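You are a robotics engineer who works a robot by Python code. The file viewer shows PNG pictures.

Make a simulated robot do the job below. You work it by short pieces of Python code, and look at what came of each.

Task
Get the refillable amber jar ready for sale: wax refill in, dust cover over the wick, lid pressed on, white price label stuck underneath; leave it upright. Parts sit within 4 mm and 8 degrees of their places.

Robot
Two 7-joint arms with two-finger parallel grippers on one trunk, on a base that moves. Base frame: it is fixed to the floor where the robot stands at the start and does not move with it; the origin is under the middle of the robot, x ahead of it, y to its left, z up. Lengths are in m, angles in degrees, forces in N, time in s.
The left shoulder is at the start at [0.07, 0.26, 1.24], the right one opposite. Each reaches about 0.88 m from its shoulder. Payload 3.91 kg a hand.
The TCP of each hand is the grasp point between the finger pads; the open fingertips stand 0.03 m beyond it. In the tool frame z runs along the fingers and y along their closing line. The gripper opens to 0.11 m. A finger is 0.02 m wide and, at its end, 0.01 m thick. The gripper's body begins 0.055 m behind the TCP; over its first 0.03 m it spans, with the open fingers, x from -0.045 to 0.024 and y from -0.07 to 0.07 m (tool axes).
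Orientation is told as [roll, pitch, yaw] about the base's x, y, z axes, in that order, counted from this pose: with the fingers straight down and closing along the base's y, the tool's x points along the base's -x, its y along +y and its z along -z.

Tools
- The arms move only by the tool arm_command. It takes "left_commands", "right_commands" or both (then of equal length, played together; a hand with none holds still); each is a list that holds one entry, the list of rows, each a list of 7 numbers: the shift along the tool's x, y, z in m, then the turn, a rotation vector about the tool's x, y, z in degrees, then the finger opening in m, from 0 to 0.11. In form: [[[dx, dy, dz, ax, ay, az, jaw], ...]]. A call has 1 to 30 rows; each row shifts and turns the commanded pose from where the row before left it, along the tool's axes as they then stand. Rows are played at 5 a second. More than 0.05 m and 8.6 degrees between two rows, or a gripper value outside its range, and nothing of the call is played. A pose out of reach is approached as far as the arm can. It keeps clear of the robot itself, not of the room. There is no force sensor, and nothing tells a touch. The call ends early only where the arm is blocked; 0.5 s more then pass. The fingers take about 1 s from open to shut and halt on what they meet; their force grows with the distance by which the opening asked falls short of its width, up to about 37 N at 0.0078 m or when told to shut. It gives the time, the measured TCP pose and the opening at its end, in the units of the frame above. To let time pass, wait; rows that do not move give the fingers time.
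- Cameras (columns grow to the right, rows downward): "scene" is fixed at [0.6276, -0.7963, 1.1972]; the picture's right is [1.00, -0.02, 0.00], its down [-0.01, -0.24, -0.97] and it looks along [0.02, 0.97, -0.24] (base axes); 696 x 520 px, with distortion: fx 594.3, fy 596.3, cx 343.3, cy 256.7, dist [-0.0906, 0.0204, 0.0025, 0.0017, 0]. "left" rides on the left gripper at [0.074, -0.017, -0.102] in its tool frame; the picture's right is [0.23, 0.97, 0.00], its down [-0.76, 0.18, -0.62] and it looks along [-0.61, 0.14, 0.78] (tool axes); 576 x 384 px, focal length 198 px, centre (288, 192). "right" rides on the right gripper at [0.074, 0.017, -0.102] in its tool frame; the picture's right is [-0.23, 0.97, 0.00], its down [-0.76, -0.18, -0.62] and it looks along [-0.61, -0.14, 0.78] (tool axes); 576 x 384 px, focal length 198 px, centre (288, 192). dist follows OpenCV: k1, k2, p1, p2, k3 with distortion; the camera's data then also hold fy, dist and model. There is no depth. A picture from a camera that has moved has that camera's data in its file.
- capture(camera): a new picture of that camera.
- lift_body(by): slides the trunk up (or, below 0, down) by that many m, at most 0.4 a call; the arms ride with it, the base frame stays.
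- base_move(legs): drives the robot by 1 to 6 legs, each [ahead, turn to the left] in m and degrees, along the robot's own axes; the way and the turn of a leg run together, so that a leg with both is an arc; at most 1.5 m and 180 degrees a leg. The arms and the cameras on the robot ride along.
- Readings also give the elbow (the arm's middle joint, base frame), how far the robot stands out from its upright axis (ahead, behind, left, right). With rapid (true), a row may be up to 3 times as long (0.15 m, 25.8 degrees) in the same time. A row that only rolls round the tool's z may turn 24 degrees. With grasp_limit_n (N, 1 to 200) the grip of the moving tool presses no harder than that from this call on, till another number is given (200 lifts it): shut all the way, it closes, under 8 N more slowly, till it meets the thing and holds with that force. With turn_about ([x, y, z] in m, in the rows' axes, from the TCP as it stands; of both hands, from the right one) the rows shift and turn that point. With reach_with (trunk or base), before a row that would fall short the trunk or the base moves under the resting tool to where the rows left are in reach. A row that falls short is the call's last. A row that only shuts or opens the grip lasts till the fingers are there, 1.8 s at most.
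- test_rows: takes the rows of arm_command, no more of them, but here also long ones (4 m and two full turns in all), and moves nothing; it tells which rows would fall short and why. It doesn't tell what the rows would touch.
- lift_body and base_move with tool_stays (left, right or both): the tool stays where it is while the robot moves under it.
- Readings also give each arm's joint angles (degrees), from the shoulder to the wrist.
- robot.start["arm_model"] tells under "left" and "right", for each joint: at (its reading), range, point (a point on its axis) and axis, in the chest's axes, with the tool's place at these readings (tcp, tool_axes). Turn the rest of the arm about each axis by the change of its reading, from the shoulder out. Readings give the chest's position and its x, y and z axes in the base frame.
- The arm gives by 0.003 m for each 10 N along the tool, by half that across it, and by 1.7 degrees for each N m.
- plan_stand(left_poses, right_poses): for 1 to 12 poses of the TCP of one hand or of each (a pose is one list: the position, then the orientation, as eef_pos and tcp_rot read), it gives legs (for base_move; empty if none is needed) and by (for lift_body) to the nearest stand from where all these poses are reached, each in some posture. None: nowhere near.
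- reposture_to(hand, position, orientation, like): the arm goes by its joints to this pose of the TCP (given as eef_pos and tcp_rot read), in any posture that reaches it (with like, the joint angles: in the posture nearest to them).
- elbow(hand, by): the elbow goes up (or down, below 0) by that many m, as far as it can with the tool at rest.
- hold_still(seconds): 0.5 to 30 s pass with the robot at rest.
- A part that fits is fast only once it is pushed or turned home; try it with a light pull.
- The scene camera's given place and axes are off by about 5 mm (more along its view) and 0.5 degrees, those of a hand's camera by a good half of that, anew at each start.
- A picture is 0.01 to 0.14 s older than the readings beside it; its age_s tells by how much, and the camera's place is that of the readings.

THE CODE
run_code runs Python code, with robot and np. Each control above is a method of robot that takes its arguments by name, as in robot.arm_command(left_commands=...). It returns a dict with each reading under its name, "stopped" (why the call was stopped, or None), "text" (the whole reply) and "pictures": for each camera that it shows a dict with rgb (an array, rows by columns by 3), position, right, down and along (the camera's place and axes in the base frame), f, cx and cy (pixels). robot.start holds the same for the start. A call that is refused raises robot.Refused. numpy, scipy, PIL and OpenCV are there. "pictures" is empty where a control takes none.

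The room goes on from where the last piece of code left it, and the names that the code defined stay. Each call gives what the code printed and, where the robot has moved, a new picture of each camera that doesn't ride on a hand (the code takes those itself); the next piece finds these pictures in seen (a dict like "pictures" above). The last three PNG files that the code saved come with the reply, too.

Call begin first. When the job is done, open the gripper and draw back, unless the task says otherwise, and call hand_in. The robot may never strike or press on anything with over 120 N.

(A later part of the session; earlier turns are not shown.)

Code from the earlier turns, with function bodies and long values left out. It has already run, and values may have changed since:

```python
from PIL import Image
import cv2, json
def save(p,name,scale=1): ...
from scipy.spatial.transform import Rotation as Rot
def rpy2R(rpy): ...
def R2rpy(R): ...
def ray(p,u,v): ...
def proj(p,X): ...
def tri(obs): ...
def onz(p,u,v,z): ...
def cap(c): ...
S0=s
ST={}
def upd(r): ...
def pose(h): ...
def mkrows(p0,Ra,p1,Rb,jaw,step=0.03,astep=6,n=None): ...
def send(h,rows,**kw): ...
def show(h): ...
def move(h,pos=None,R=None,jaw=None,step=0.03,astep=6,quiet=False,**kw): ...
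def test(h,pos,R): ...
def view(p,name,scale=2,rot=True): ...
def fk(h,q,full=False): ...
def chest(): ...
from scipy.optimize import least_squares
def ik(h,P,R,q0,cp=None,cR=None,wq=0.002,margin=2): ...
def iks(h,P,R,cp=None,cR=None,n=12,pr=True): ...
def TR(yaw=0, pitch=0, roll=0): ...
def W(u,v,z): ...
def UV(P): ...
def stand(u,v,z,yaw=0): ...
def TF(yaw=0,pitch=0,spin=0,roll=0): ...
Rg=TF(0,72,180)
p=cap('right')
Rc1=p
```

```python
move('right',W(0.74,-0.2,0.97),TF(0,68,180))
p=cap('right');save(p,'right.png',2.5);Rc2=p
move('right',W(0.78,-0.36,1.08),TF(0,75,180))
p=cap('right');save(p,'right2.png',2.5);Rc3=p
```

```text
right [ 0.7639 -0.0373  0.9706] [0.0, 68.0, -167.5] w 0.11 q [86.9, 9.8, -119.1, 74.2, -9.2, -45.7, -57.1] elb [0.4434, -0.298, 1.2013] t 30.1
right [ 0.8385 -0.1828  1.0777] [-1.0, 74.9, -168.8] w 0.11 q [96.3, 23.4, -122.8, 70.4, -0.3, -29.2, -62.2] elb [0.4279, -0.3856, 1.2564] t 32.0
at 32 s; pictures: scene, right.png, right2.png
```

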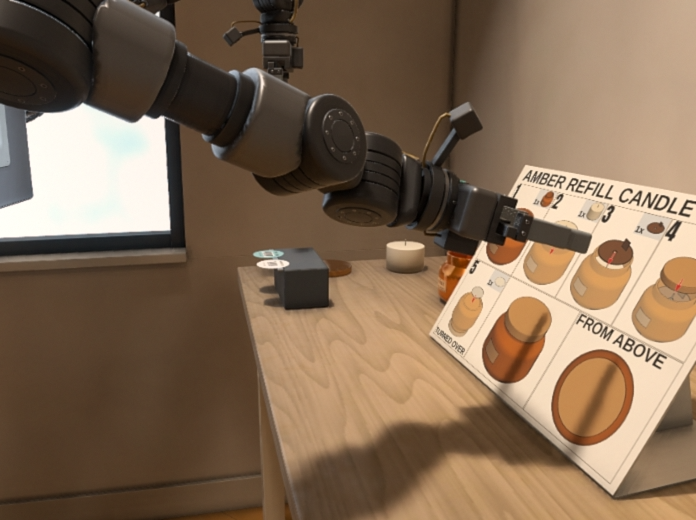

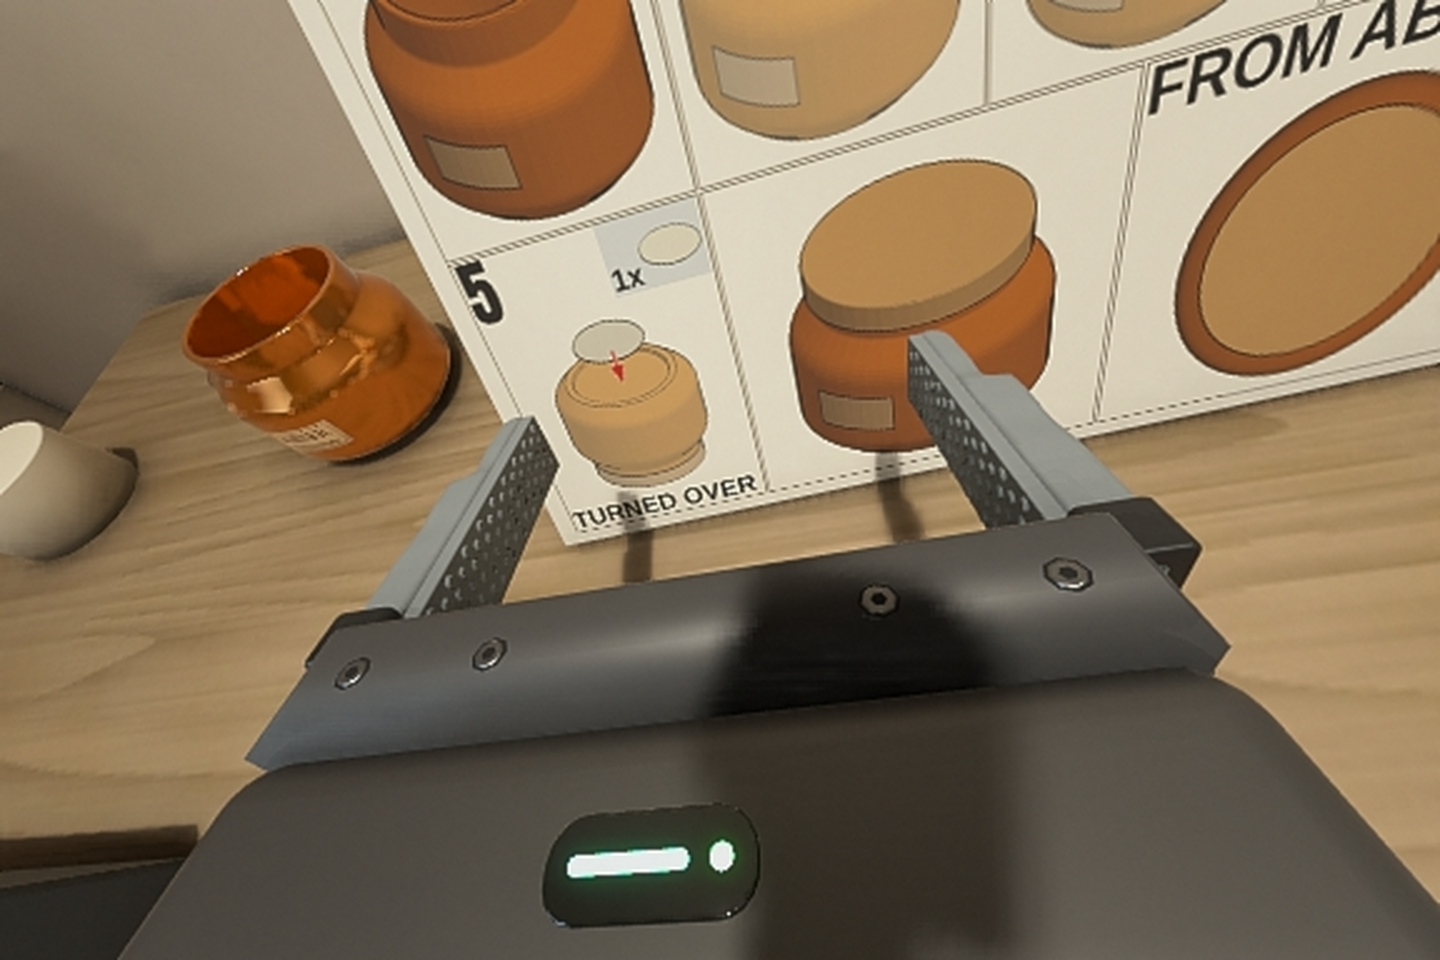

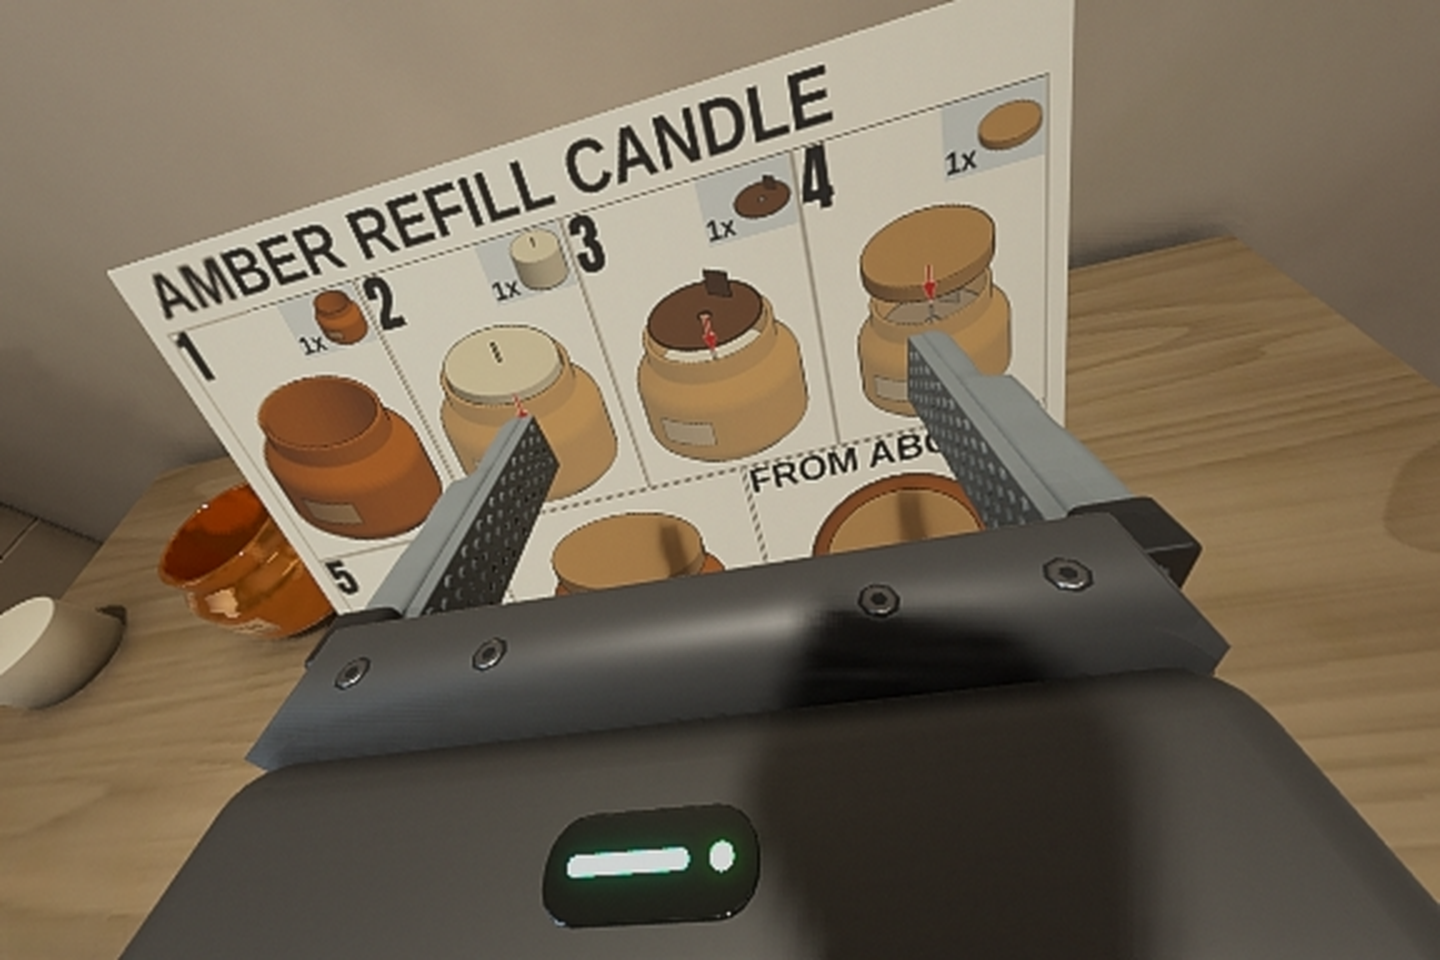

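```python
print('card top left',UV(tri([(S0,1052/2,330/2),(Rc3,108/2.5,272/2.5),(Rc1,273/2.5,93/2.5)])[0]))
X,e=tri([(S0,862/2,675/2),(Rc2,566/2.5,545/2.5)]);print('card bottom left',UV(X),e)
print('back corners',UV(onz(Rc1,232/2.5,368/2.5,.85)),UV(onz(Rc1,1218/2.5,125/2.5,.85)),UV(onz(Rc3,1228/2.5,237/2.5,.85)))
move('right',W(0.6,-0.33,1.16),TF(0,60,180))
move('right',W(0.46,-0.30,1.2),TF(20,20,180))
```

```text
card top left [ 0.9348 -0.0807  1.1136]
card bottom left [ 0.7838 -0.0876  0.8443] [0.0007, 0.0007]
back corners [1.1256 0.3876 0.85  ] [ 1.1112 -0.794   0.85  ] [ 1.1125 -0.7935  0.85  ]
right [ 0.6574 -0.1971  1.1604] [0.8, 60.4, -167.1] w 0.11 q [117.9, 36.7, -116.1, 113.9, -43.2, -36.6, -33.8] elb [0.3598, -0.4651, 1.3727] t 34.0
right [ 0.5124 -0.1957  1.2023] [-0.4, 20.1, -147.5] w 0.11 q [135.7, 34.7, -113.1, 115.3, -63.2, 20.3, -38.7] elb [0.3071, -0.4513, 1.4631] t 36.0
at 36 s; pictures: scene
```

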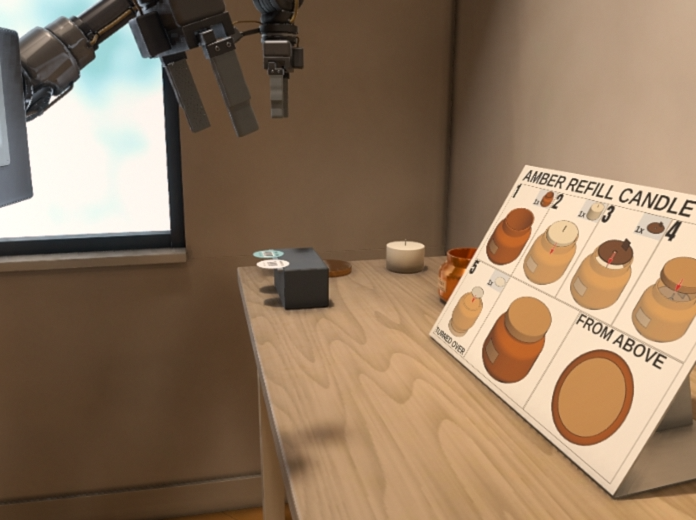

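```python
r=upd(robot.base_move(legs=[[0.34,0],[0,12.3]]));print(r['text'])
print(UV(np.array(ST['chest position'])))
L2=cap('left');save(L2,'left.png',2.5)
R2=cap('right');save(R2,'right.png',2.5)
```

```text
clock: 39.7
left_eef_pos: [0.7929, 0.4417, 1.2078]
left_tcp_rot: [-0.1, -0.4, 12.8]
left_gripper_width: 0.1099
left_joint angles: [-43.6, 146.9, 54.4, 91.2, -82.9, 37.1, 138.5]
left_elbow: [0.55, 0.5045, 1.462]
right_eef_pos: [0.8907, -0.0785, 1.202]
right_tcp_rot: [-0.3, 19.9, -134.8]
right_gripper_width: 0.11
right_joint angles: [135.6, 34.6, -113.1, 115.2, -63.4, 20.5, -38.8]
right_elbow: [0.7478, -0.3674, 1.4638]
trunk travel left (down, up): [-0.746, 0.194]
robot x, y, heading: [0.3467, -0.002, 12.7]
stands out: [0.586, 0.284, 0.528, 0.527]
chest position: [0.3481, 0.0001, 1.2365]
chest axes: [[0.9753, 0.2211, -0.0002], [-0.2211, 0.9753, 0.0004], [0.0003, -0.0004, 1.0]]
[ 0.3401 -0.0741  1.2365]
at 40 s; pictures: scene, left.png, right.png
```

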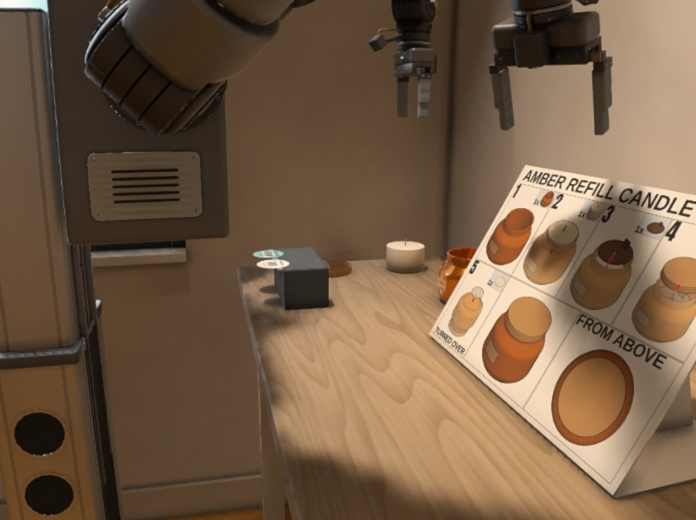

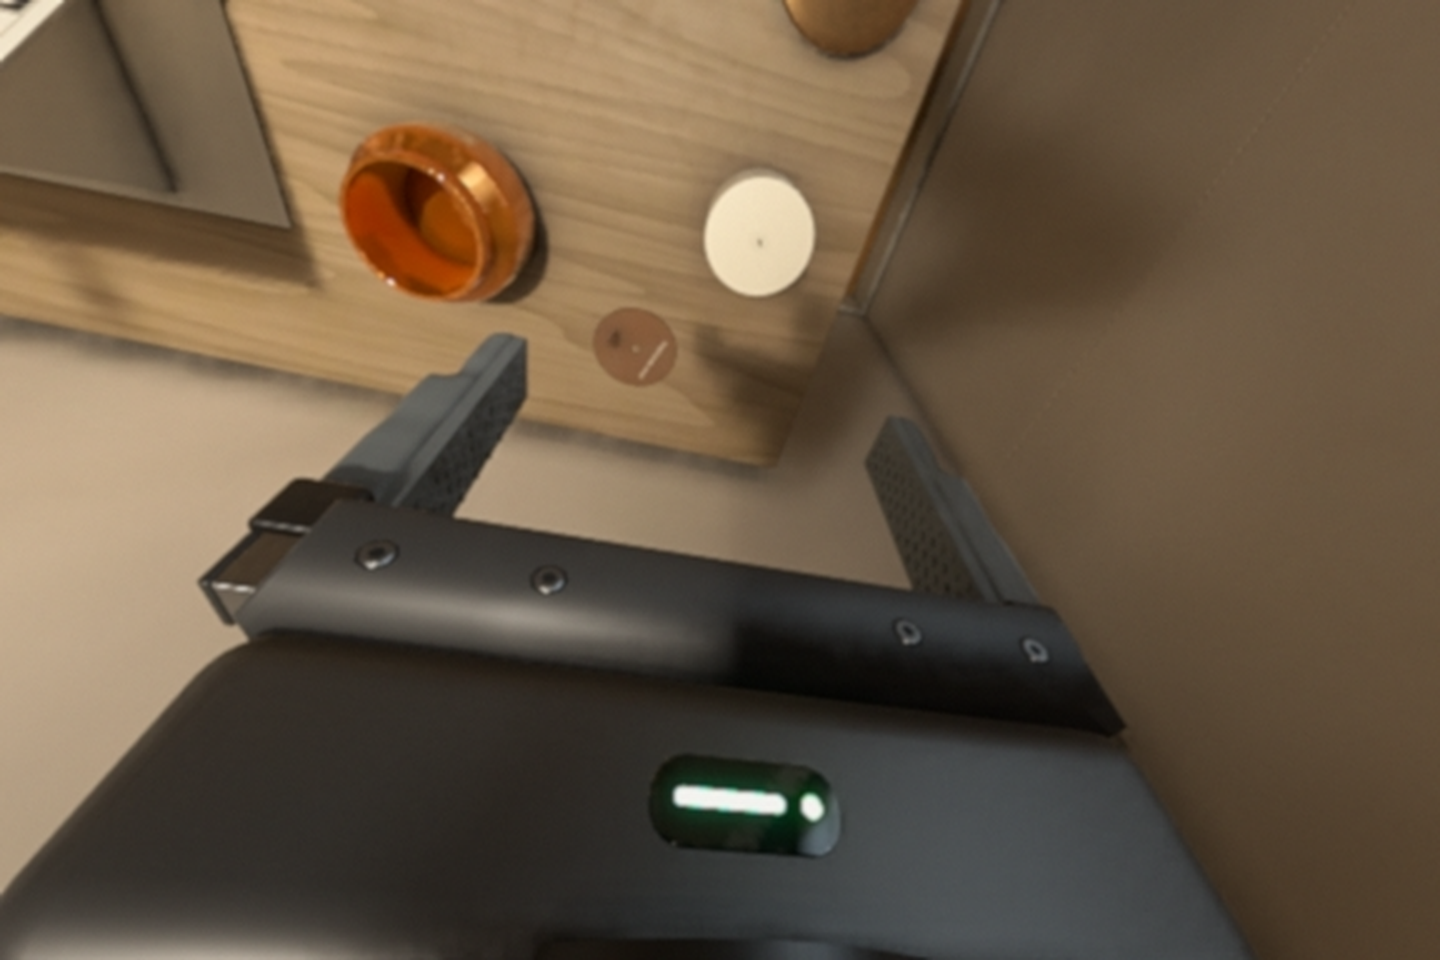

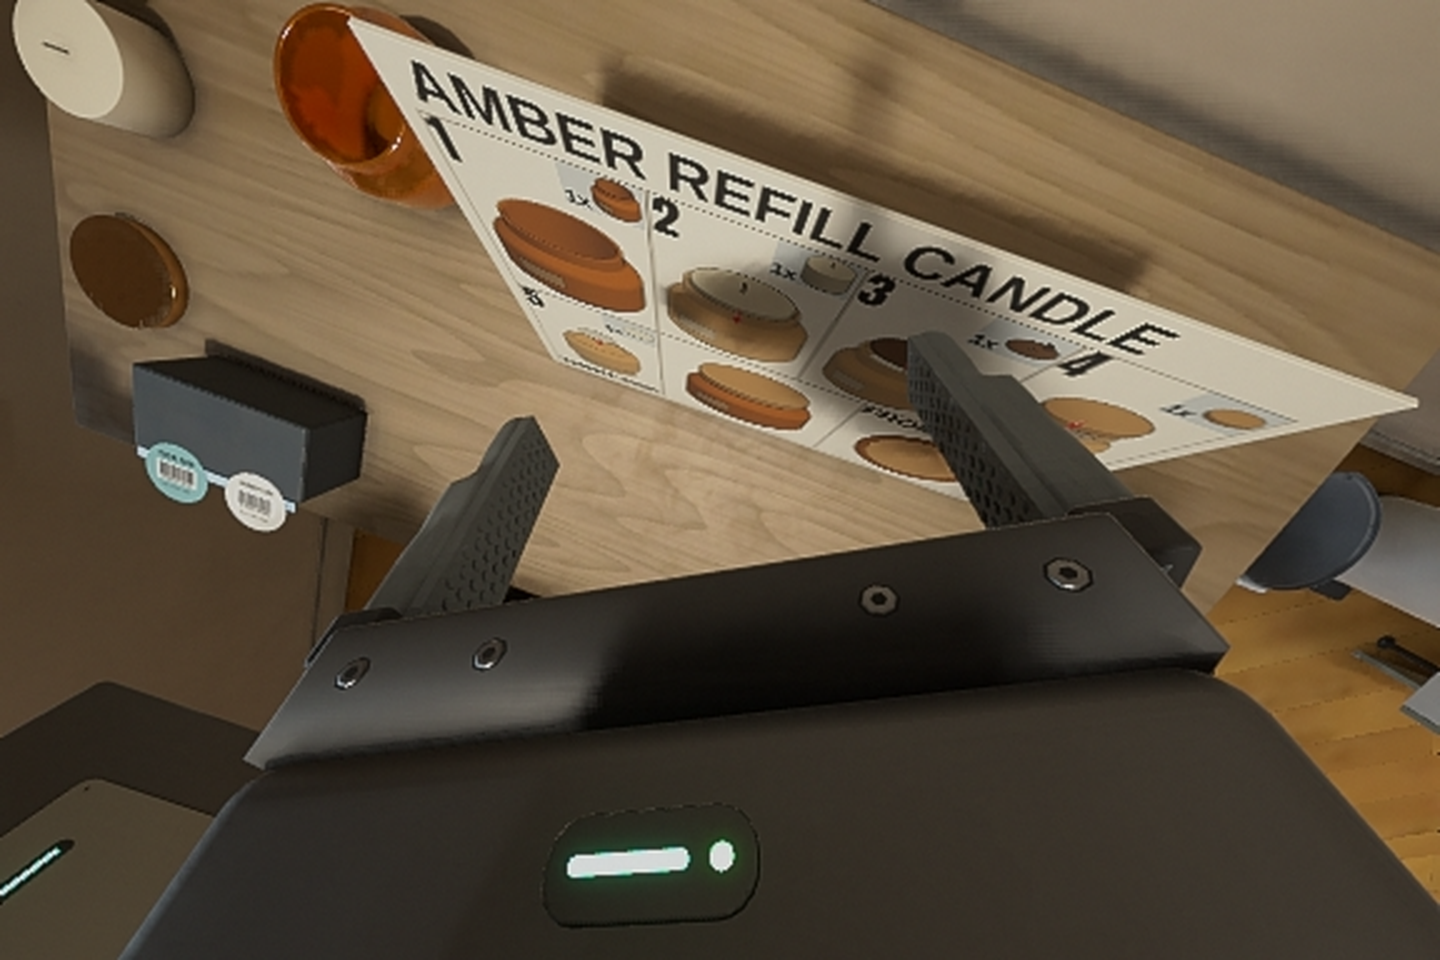

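```python
for nm,P in [('hi',W(0.85,0.22,1.15)),('wax',W(0.874,0.292,0.93)),('cover',W(1.009,0.206,0.885)),('jar',W(0.915,0.054,0.98)),('jarhi',W(0.915,0.054,1.08)),('lid',W(0.70,0.312,0.885))]:
    print(nm);iks('left',P,TF(0,0,0))
```

```text
hi
   [ 131.   34. -121.  104.  -77.   30.  153.] margin 7 elbow [0.57 0.51 1.44]
   [-51. 145.  62. 103. -79.  29. 153.] margin 2 elbow [0.57 0.52 1.43]
   [ 140.  -21.  138.  106.   52.   37. -168.] margin 2 elbow [0.63 0.21 1.5 ]
wax
   [  97.   44. -112.   94.  -73.    4.  139.] margin 11 elbow [0.59 0.57 1.26]
cover
   [  86.   13. -109.   38.  -75.   13.  116.] margin 9 elbow [0.71 0.41 1.2 ]
   [  86.  -11.  106.   36.   76.   11. -118.] margin 8 elbow [0.73 0.31 1.2 ]
   [  48.    2.   -7.   61.   20. -109.  -16.] margin 6 elbow [0.65 0.35 1.01]
jar
   [ 101.   12. -109.   82.  -75.   13.  159.] margin 9 elbow [0.71 0.4  1.3 ]
jarhi
   [ 114.   11. -113.   83.  -75.   26.  160.] margin 9 elbow [0.69 0.39 1.38]
lid
   [  89.   63. -110.  129.  -73.  -13.  153.] margin 11 elbow [0.48 0.63 1.22]
   [-63. 134.  20. 129. -39. -12. 155.] margin 3 elbow [0.55 0.58 1.33]
at 40 s; pictures: none, as the robot has not moved
```

```python
def repost(h,P,R,like):
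    r=upd(robot.reposture_to(hand=h,position=[float(x) for x in P],orientation=[float(x) for x in R2rpy(R)],like=[float(x) for x in like]))
    print(r['stopped']);show(h);return r
try:
    r=repost('left',W(0.85,0.22,1.17),TF(0,0,10),[133,33,-121,104,-77,32,143]);print(r['text'])
except robot.Refused as e: print('refused',e)
```

```text
None
left [0.7832 0.3964 1.1705] [-0.1, -0.3, 2.2] w 0.1099 q [133.6, 33.1, -122.5, 102.2, -76.4, 33.3, 142.2] elb [0.5635, 0.5076, 1.453] t 46.3
clock: 46.3
left_eef_pos: [0.7832, 0.3964, 1.1705]
left_tcp_rot: [-0.1, -0.3, 2.2]
left_gripper_width: 0.1099
left_joint angles: [133.6, 33.1, -122.5, 102.2, -76.4, 33.3, 142.2]
left_elbow: [0.5635, 0.5076, 1.453]
right_eef_pos: [0.8904, -0.0782, 1.2021]
right_tcp_rot: [-0.2, 19.9, -134.8]
right_gripper_width: 0.11
right_joint angles: [135.7, 34.5, -113.3, 115.2, -63.2, 20.5, -38.7]
right_elbow: [0.7478, -0.3674, 1.4638]
trunk travel left (down, up): [-0.746, 0.194]
robot x, y, heading: [0.3467, -0.002, 12.7]
stands out: [0.57, 0.284, 0.525, 0.527]
chest position: [0.3477, 0.0004, 1.2364]
chest axes: [[0.9753, 0.2211, 0.0001], [-0.2211, 0.9753, 0.0001], [-0.0001, -0.0001, 1.0]]
at 46 s; pictures: scene
```

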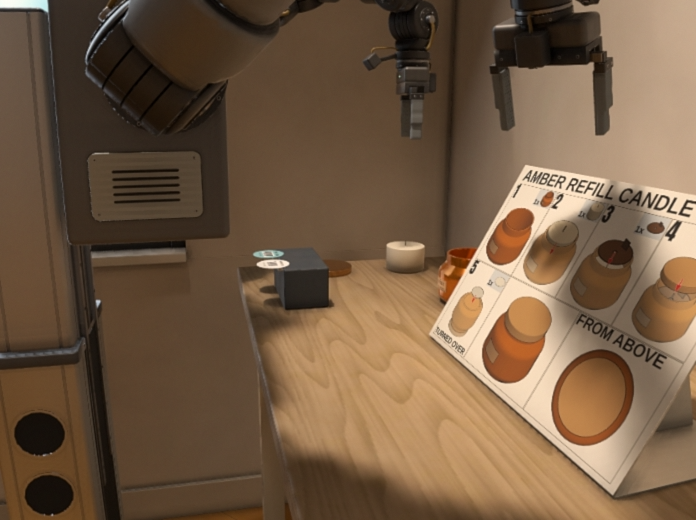

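```python
V={}
def look(h,name,scale=2.5,fn=None):
    p=cap(h);p['hand']=h;p['P'],p['R']=pose(h);p['w']=ST[h+'_gripper_width'];V[name]=p
    save(p,(fn or name)+'.png',scale);return p
move('left',W(0.88,0.24,1.02),TF(0,0,0));look('left','a1')
move('left',W(0.93,0.22,1.03),TF(0,0,90));look('left','a2')
move('left',W(0.88,0.28,1.02),TF(0,0,179));look('left','a3');
```

```text
left [0.8088 0.4184 1.0194] [0.1, 0.4, 12.1] w 0.1099 q [116.2, 34.2, -127.0, 99.2, -65.8, 18.2, 151.1] elb [0.6095, 0.5255, 1.3677] t 48.2
left [0.8617 0.417  1.0293] [-0.1, 0.0, -77.5] w 0.1099 q [114.8, 27.3, -127.8, 85.5, -65.9, 23.9, 55.6] elb [0.6419, 0.491, 1.3611] t 51.6
left [0.7998 0.4608 1.0204] [0.1, 0.3, -166.7] w 0.1099 q [116.1, 39.5, -126.3, 97.8, -68.4, 16.8, -34.3] elb [0.5868, 0.551, 1.3557] t 54.9
at 55 s; pictures: scene, a1.png, a2.png, a3.png
```

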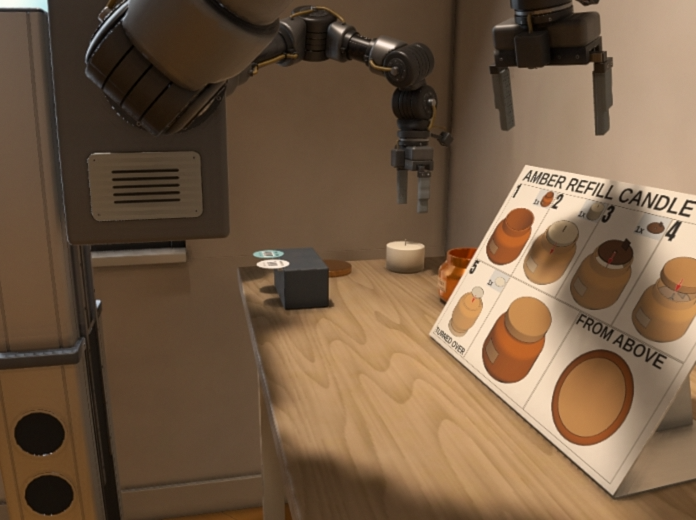

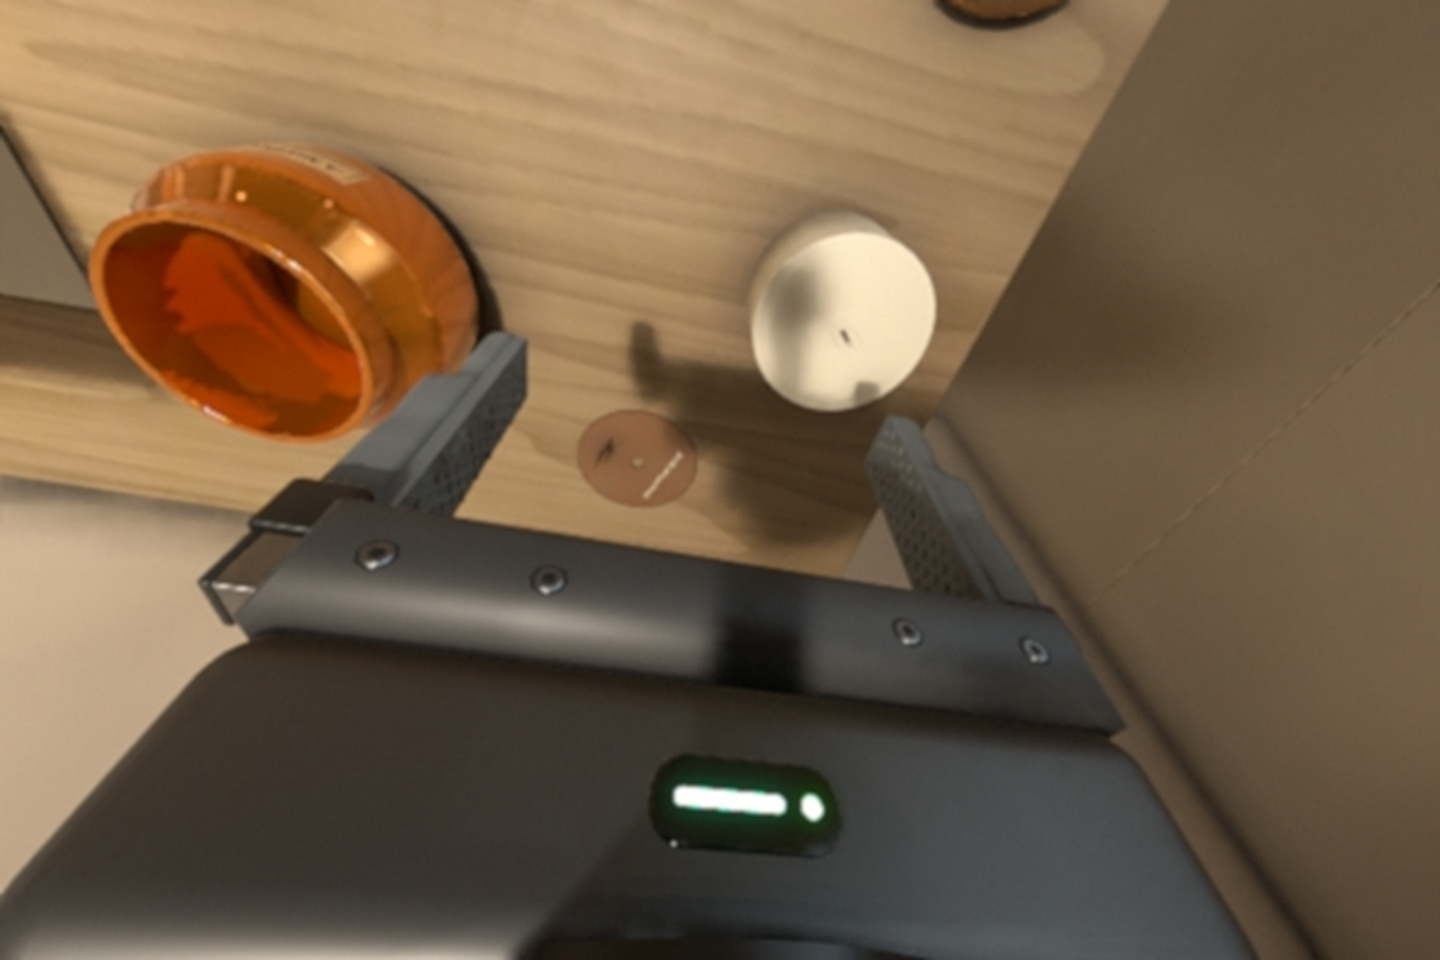

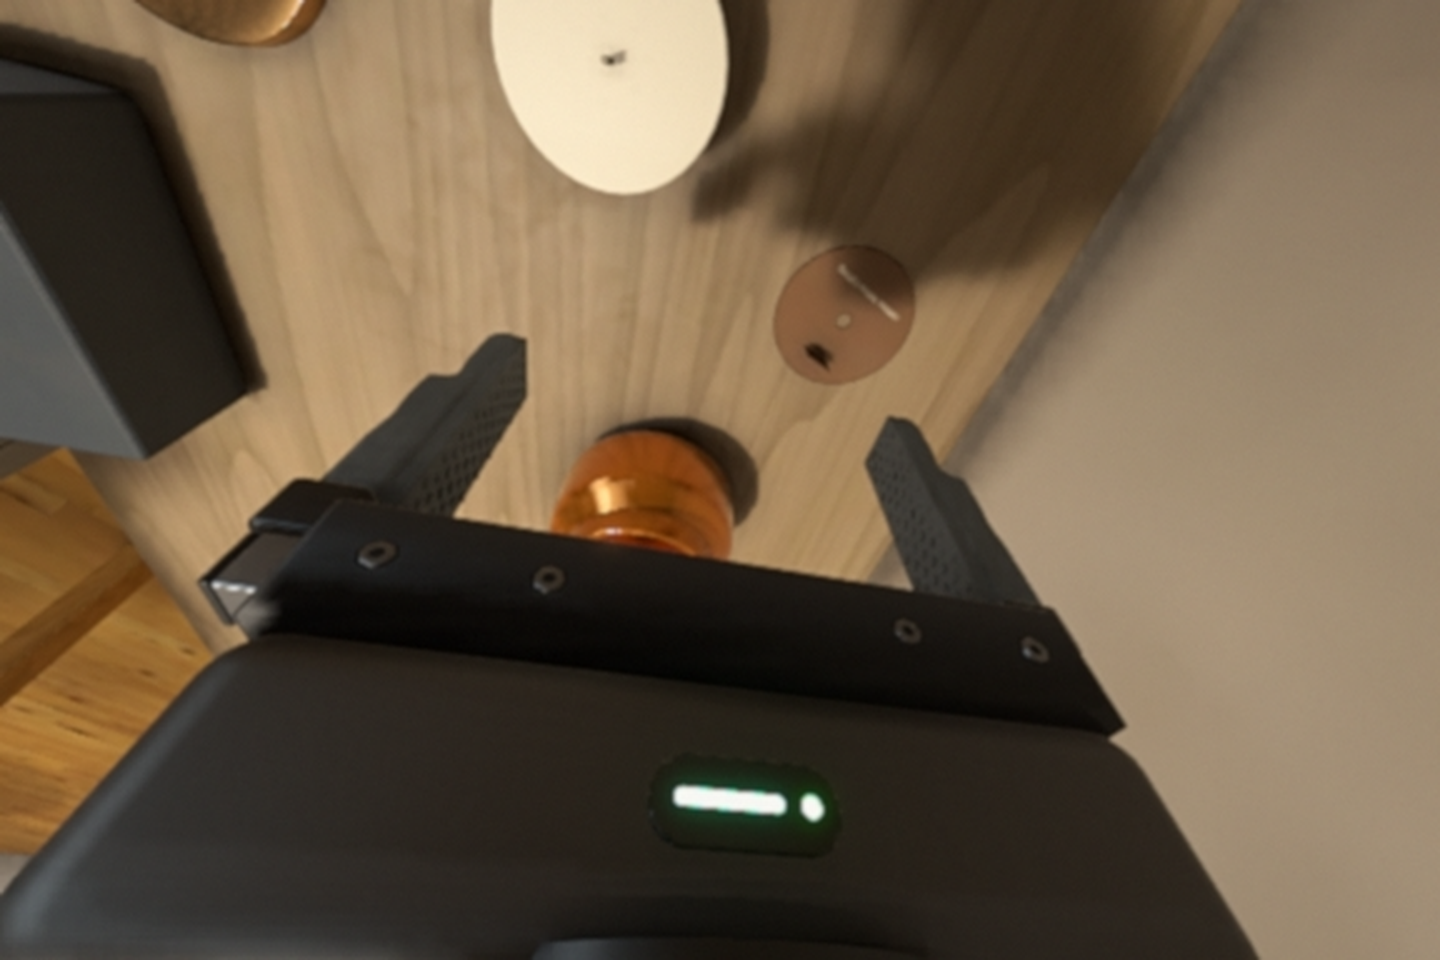

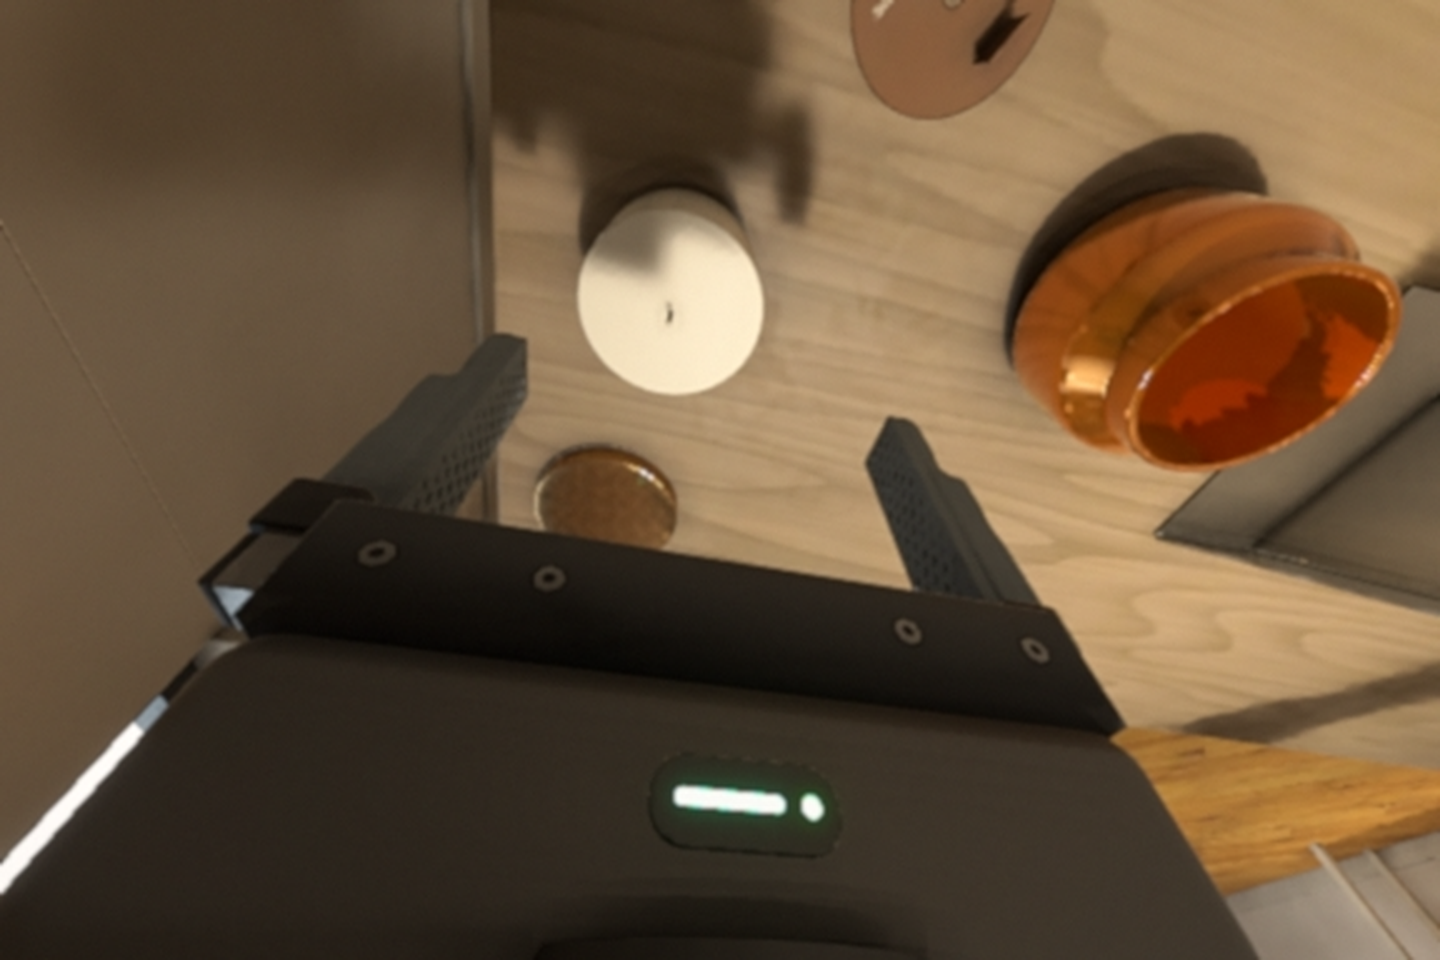

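```python
move('left',W(0.93,0.09,1.04),TF(0,0,179));look('left','a4')
move('left',W(0.92,0.09,1.04),TF(0,0,90));look('left','a5')
move('left',W(0.90,0.08,1.04),TF(0,0,10));look('left','a6');
```

```text
left [0.8879 0.2854 1.041 ] [-0.1, 0.4, -166.6] w 0.1099 q [112.1, 13.9, -118.7, 83.1, -69.5, 23.6, -21.2] elb [0.6844, 0.4134, 1.3626] t 57.0
left [0.8807 0.2848 1.0382] [-0.2, 0.0, -77.8] w 0.1099 q [111.2, 14.9, -116.8, 84.5, -71.0, 22.6, 67.9] elb [0.6841, 0.4166, 1.3577] t 60.4
left [0.8622 0.2692 1.0396] [0.1, 0.2, 2.6] w 0.1099 q [110.9, 15.8, -113.3, 90.0, -72.8, 20.1, 152.8] elb [0.6834, 0.4214, 1.3571] t 63.6
at 64 s; pictures: scene, a4.png, a5.png, a6.png
```

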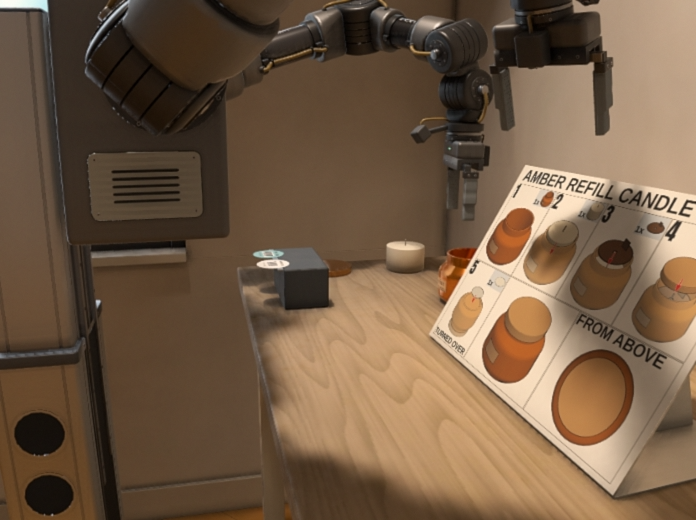

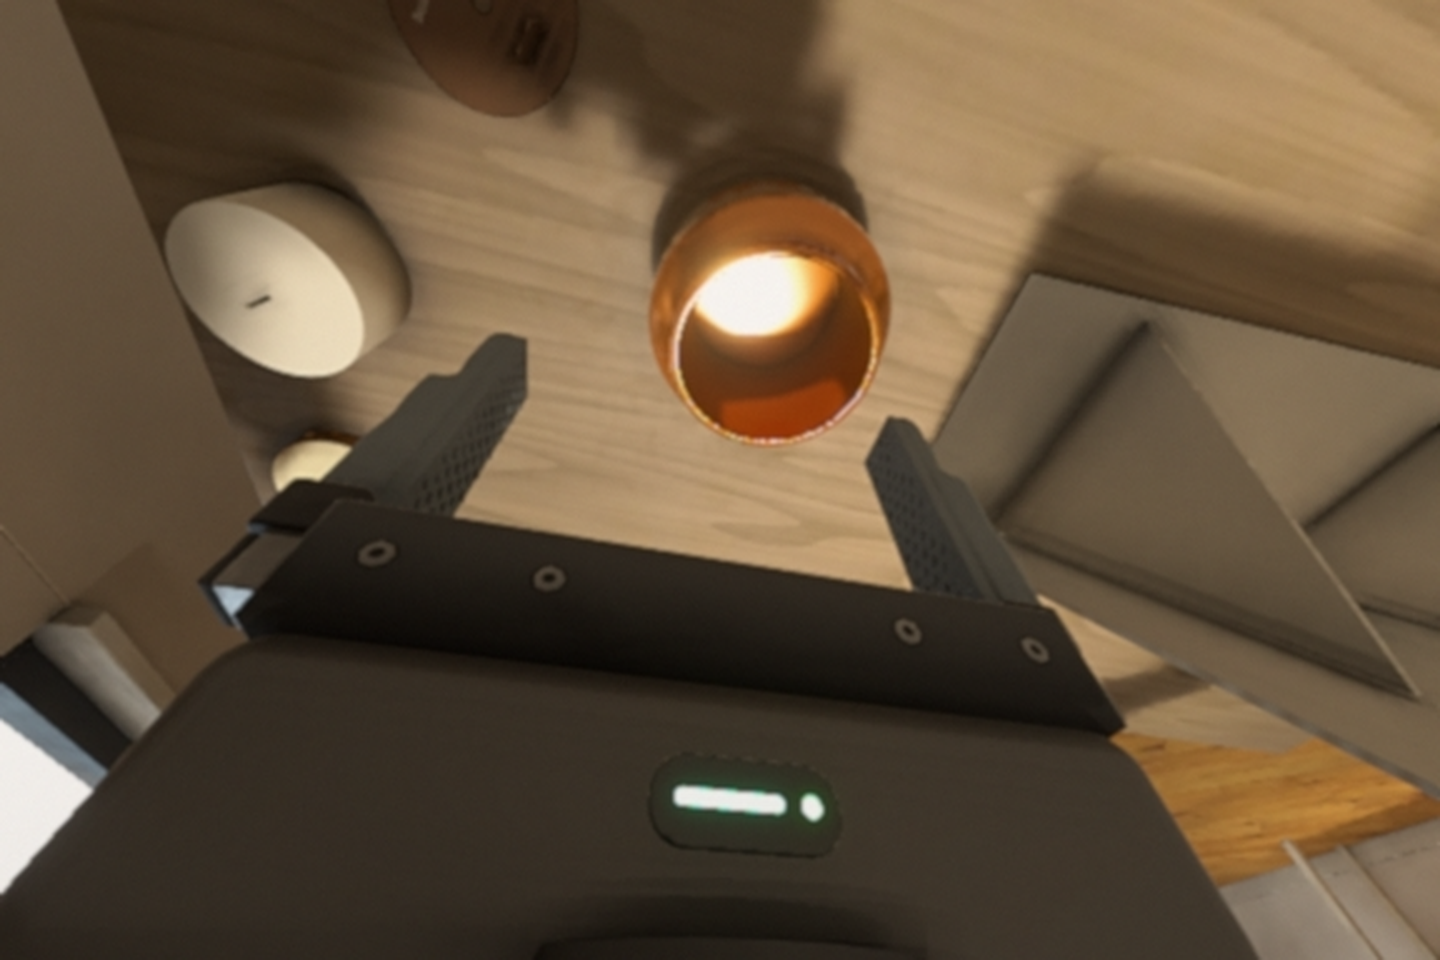

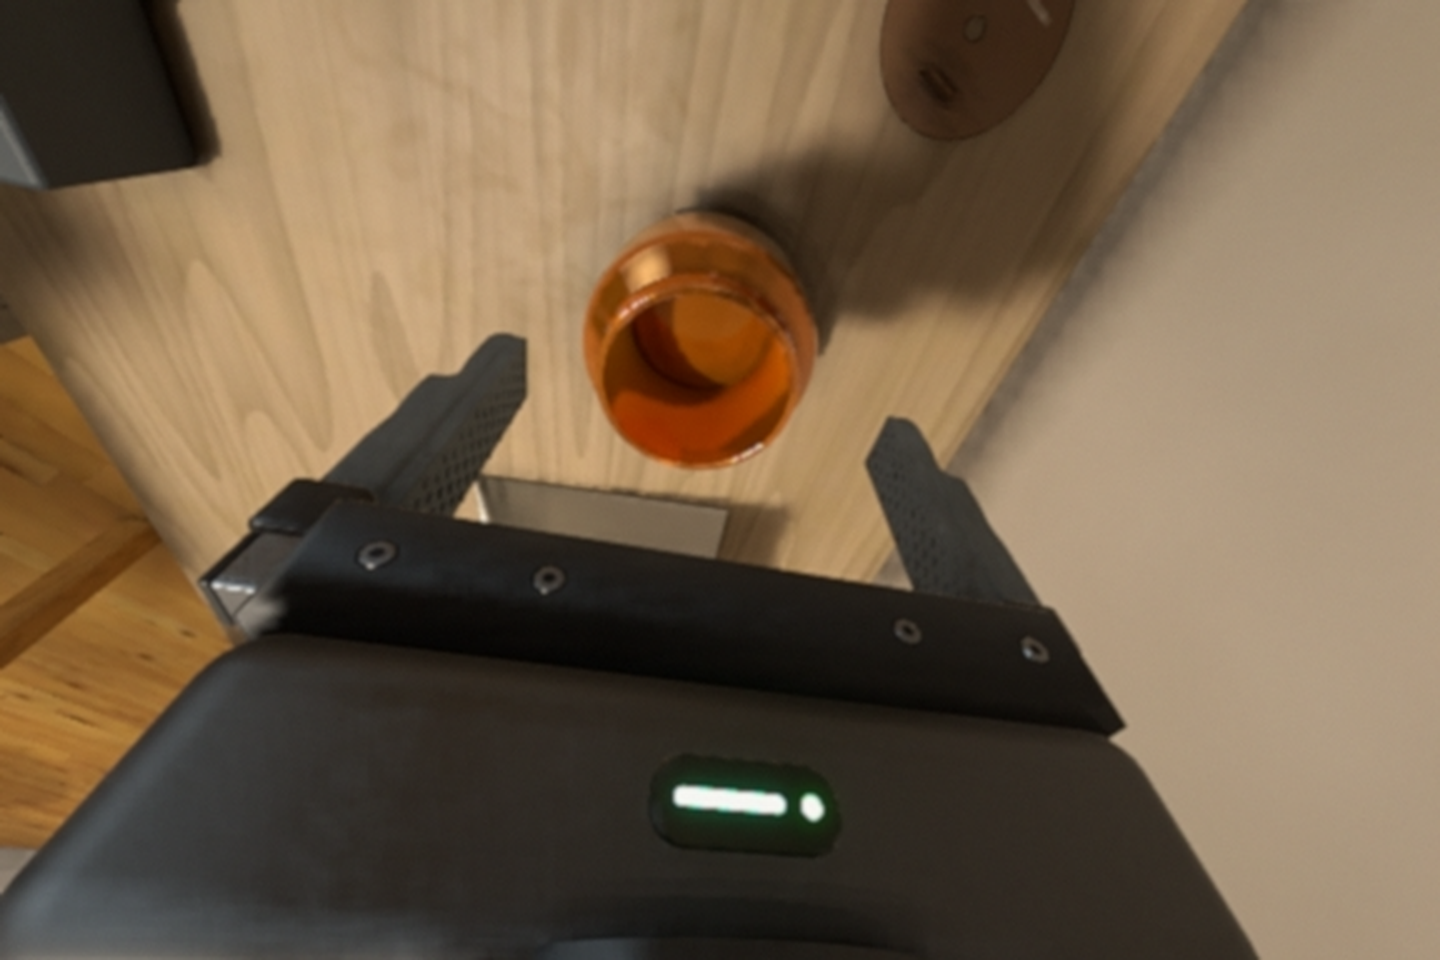

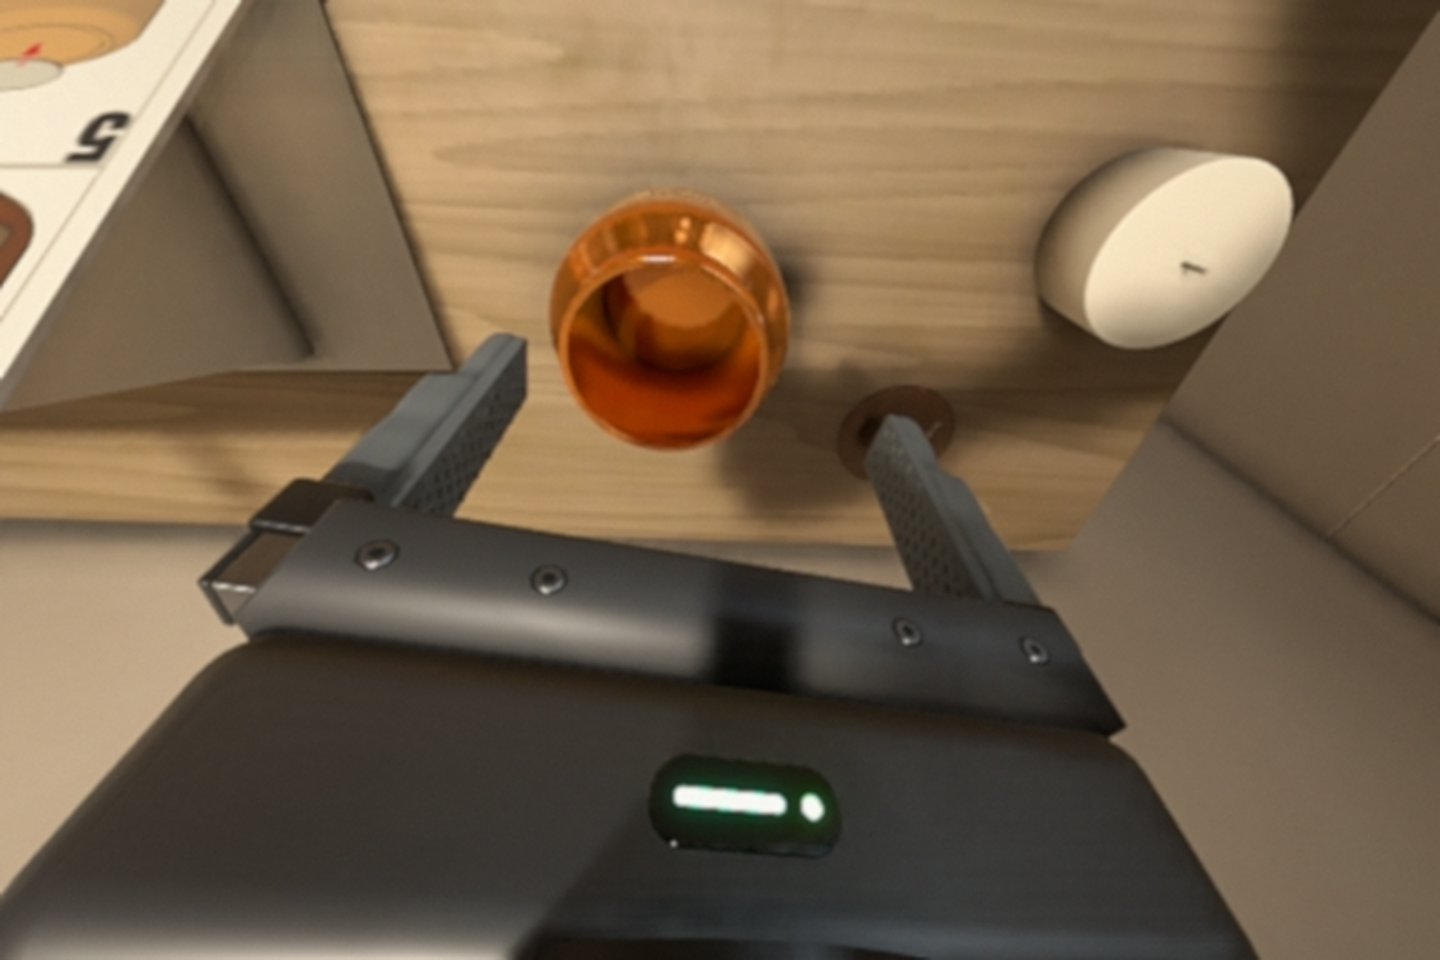

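```python
from scipy.ndimage import map_coordinates, gaussian_filter
CAL={'left':np.zeros(6),'right':np.zeros(6),'scene':np.zeros(6)}
def corr(p,c=None,e=None):
    if c is None: c=CAL[p.get('hand','scene')]
    if e is not None: c=c+e
    M=np.stack([p['right'],p['down'],p['along']],1).astype(float)
    U_,_,Vt=np.linalg.svd(M);M=U_@Vt
    q=dict(p);q['position']=np.array(p['position'])+M@c[:3]
    M2=M@Rot.from_rotvec(c[3:6]).as_matrix()
    q['right'],q['down'],q['along']=M2.T
    return q
def circ(c,r,n=72,nrm=None):
    a=np.linspace(0,2*np.pi,n,endpoint=False)
    if nrm is None: e1,e2=np.array([1.,0,0]),np.array([0,1.,0])
    else:
        nrm=np.array(nrm,float);nrm/=np.linalg.norm(nrm)
        e1=np.cross(nrm,[0,1,0] if abs(nrm[1])<0.9 else [1,0,0]);e1/=np.linalg.norm(e1);e2=np.cross(nrm,e1)
    return np.array(c)+r*(np.outer(np.cos(a),e1)+np.outer(np.sin(a),e2))
def gmask(p):
    m=np.ones(p['rgb'].shape[:2],np.uint8)
    if p.get('hand')=='left':
        poly=np.array([(0,870),(190,580),(240,520),(290,470),(330,470),(420,368),(495,325),(535,332),(535,405),(465,510),(895,578),(858,462),(885,410),(920,412),(975,475),(1060,595),(1440,900),(1440,960),(0,960)])/2.5
    elif p.get('hand')=='right':
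        poly=np.array([(110,960),(240,750),(330,610),(360,605),(440,478),(520,410),(545,412),(568,462),(515,595),(975,520),(900,405),(900,330),(945,325),(1025,370),(1150,490),(1210,540),(1240,650),(1440,890),(1440,960)])/2.5
    else: return m
    cv2.fillPoly(m,[poly.astype(np.int32)],0);return m
def edges(p,c,r,k=3,n=72,sign=0,thr=5,nrm=None,usemask=True,sel=None):
    q=corr(p);uv=proj(q,circ(c,r,n,nrm));im=p['rgb'].astype(float)
    t=np.roll(uv,-1,0)-np.roll(uv,1,0);t/=np.linalg.norm(t,axis=1)[:,None]
    N=np.stack([t[:,1],-t[:,0]],1);cen=uv.mean(0)
    if ((uv-cen)*N).sum()<0:N=-N
    s_=np.arange(-k-1,k+1.01,0.25);m=gmask(p) if usemask else np.ones(im.shape[:2]);out=[]
    H,Wd=im.shape[:2]
    for i in range(n):
        if sel is not None and not sel(uv[i],N[i]): continue
        pts=uv[i]+np.outer(s_,N[i])
        if pts.min()<1.5 or pts[:,0].max()>Wd-1.5 or pts[:,1].max()>H-1.5 or not m[int(uv[i,1]),int(uv[i,0])]: continue
        pr=np.stack([np.mean([map_coordinates(im[:,:,ch],[pts[:,1]-.5+o*t[i,1],pts[:,0]-.5+o*t[i,0]],order=1) for o in(-1,0,1)],0) for ch in range(3)],1)
        g=np.gradient(gaussian_filter(pr,(2,0)),axis=0)*4
        g=np.linalg.norm(g,axis=1)/1.732 if sign==0 else sign*g.mean(1)
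        j=4+np.argmax(g[4:-4])
        if g[j]<thr or j==4 or j==len(g)-5: continue
        d=0.5*(g[j-1]-g[j+1])/(g[j-1]-2*g[j]+g[j+1])
        out.append(uv[i]+(s_[j]+0.25*d)*N[i])
    return np.array(out).reshape(-1,2)
def cres(q,pts,c,r,nrm=(0,0,1)):
    nrm=np.array(nrm,float);nrm=nrm/np.linalg.norm(nrm)
    if q.get('dist') is not None:
        d=np.array([ray(q,*x)[1] for x in pts])
    else:
        d=q['along']+np.outer((pts[:,0]-q['cx'])/q['f'],q['right'])+np.outer((pts[:,1]-q['cy'])/q['f'],q['down'])
    X=q['position']+d*(((c-q['position'])@nrm)/(d@nrm))[:,None]
    rad=X-c;rad/=np.linalg.norm(rad,axis=1)[:,None]
    Y=c+r*rad;T=np.cross(nrm,rad)
    a=proj(q,Y);b=proj(q,Y+1e-4*T)-a;b/=np.linalg.norm(b,axis=1)[:,None]
    return (pts-a)[:,0]*b[:,1]-(pts-a)[:,1]*b[:,0]
def overlay(p,curves=(),pts=(),box=None,scale=4,raw=()):
    q=corr(p);H,Wd=p['rgb'].shape[:2]
    if box is None: box=(0,0,Wd,H)
    x0,y0,x1,y1=[int(b) for b in box]
    im=np.array(Image.fromarray(p['rgb']).crop((x0,y0,x1,y1)).resize((int((x1-x0)*scale),int((y1-y0)*scale)),Image.BICUBIC))
    cols=[(0,255,0),(0,255,255),(255,0,255),(80,80,255),(255,255,0)]
    for i,C in enumerate(curves):
        for a in (proj(q,C)-[x0,y0])*scale-0.5:
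            if np.abs(a).max()<1e4: cv2.circle(im,(int(round(a[0])),int(round(a[1]))),1,cols[i%5],-1)
    for X in pts:
        a=(proj(q,X)[0]-[x0,y0])*scale-0.5;cv2.drawMarker(im,(int(round(a[0])),int(round(a[1]))),(255,0,0),cv2.MARKER_CROSS,12,1)
    for a in raw:
        a=(np.array(a)-[x0,y0])*scale-0.5;cv2.circle(im,(int(round(a[0])),int(round(a[1]))),1,(255,0,0),-1)
    return im
def around(p,X,half):
    a=proj(corr(p),X)[0];return (int(a[0]-half),int(a[1]-half),int(a[0]-half)+2*half,int(a[1]-half)+2*half)
def mosaic(ims,name,cols=3):
    h=max(i.shape[0] for i in ims);w=max(i.shape[1] for i in ims);rows=(len(ims)+cols-1)//cols
    M=np.zeros((rows*h,cols*w,3),np.uint8)
    for k,i in enumerate(ims): M[k//cols*h:k//cols*h+i.shape[0],k%cols*w:k%cols*w+i.shape[1]]=i
    Image.fromarray(M).save(name)
L2['hand']='left';V['a0']=L2
man={'wax':{'a1':[(751,320),(936,305),(850,232),(832,411)],'a3':[(578,300),(764,305),(670,208),(675,395)],'a6':[(1086,295),(1130,348),(1292,205),(1235,157)],'a4':[(166,240),(315,378),(363,335),(225,200)],'a2':[(491,20),(625,194),(729,65)]},
 'cover':{'a1':[(577,455),(698,458),(637,410),(640,507)],'a2':[(774,318),(915,305),(855,245),(835,384)],'a3':[(851,10),(930,119)],'a5':[(881,45),(950,139)],'a4':[(510,116),(579,20)]},
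 'jin':{'a6':[(568,355),(760,358),(662,262),(665,443)],'a5':[(604,375),(793,378),(700,291),(697,463)],'a4':[(680,355),(872,340),(772,438)],'a1':[(103,270),(362,385),(170,222),(300,435)],'a3':[(1137,425),(1390,310),(1190,465),(1335,274)]}}
G={'wax':np.r_[0.79,0.47,0.905,0.042],'cover':np.r_[0.94,0.416,0.85,0.042],'jin':np.r_[0.883,0.248,0.95,0.045]}
for k in man:
    f=lambda x:np.concatenate([cres(corr(V[n]),np.array(ps)/2.5,x[:3],x[3]) for n,ps in man[k].items()])
    r=least_squares(f,G[k]);G[k]=r.x;print(k,r.x,UV(r.x[:3]),np.abs(r.fun).max().round(2),r.fun.std().round(2))
```

```text
wax [0.7924 0.4748 0.9023 0.0411] [0.8753 0.2951 0.9023] 4.37 2.28
cover [0.9386 0.4213 0.8532 0.0407] [1.0069 0.2117 0.8532] 3.32 1.41
jin [0.8844 0.2541 0.94   0.0416] [0.9182 0.0599 0.94  ] 4.78 2.33
at 64 s; pictures: none, as the robot has not moved
```

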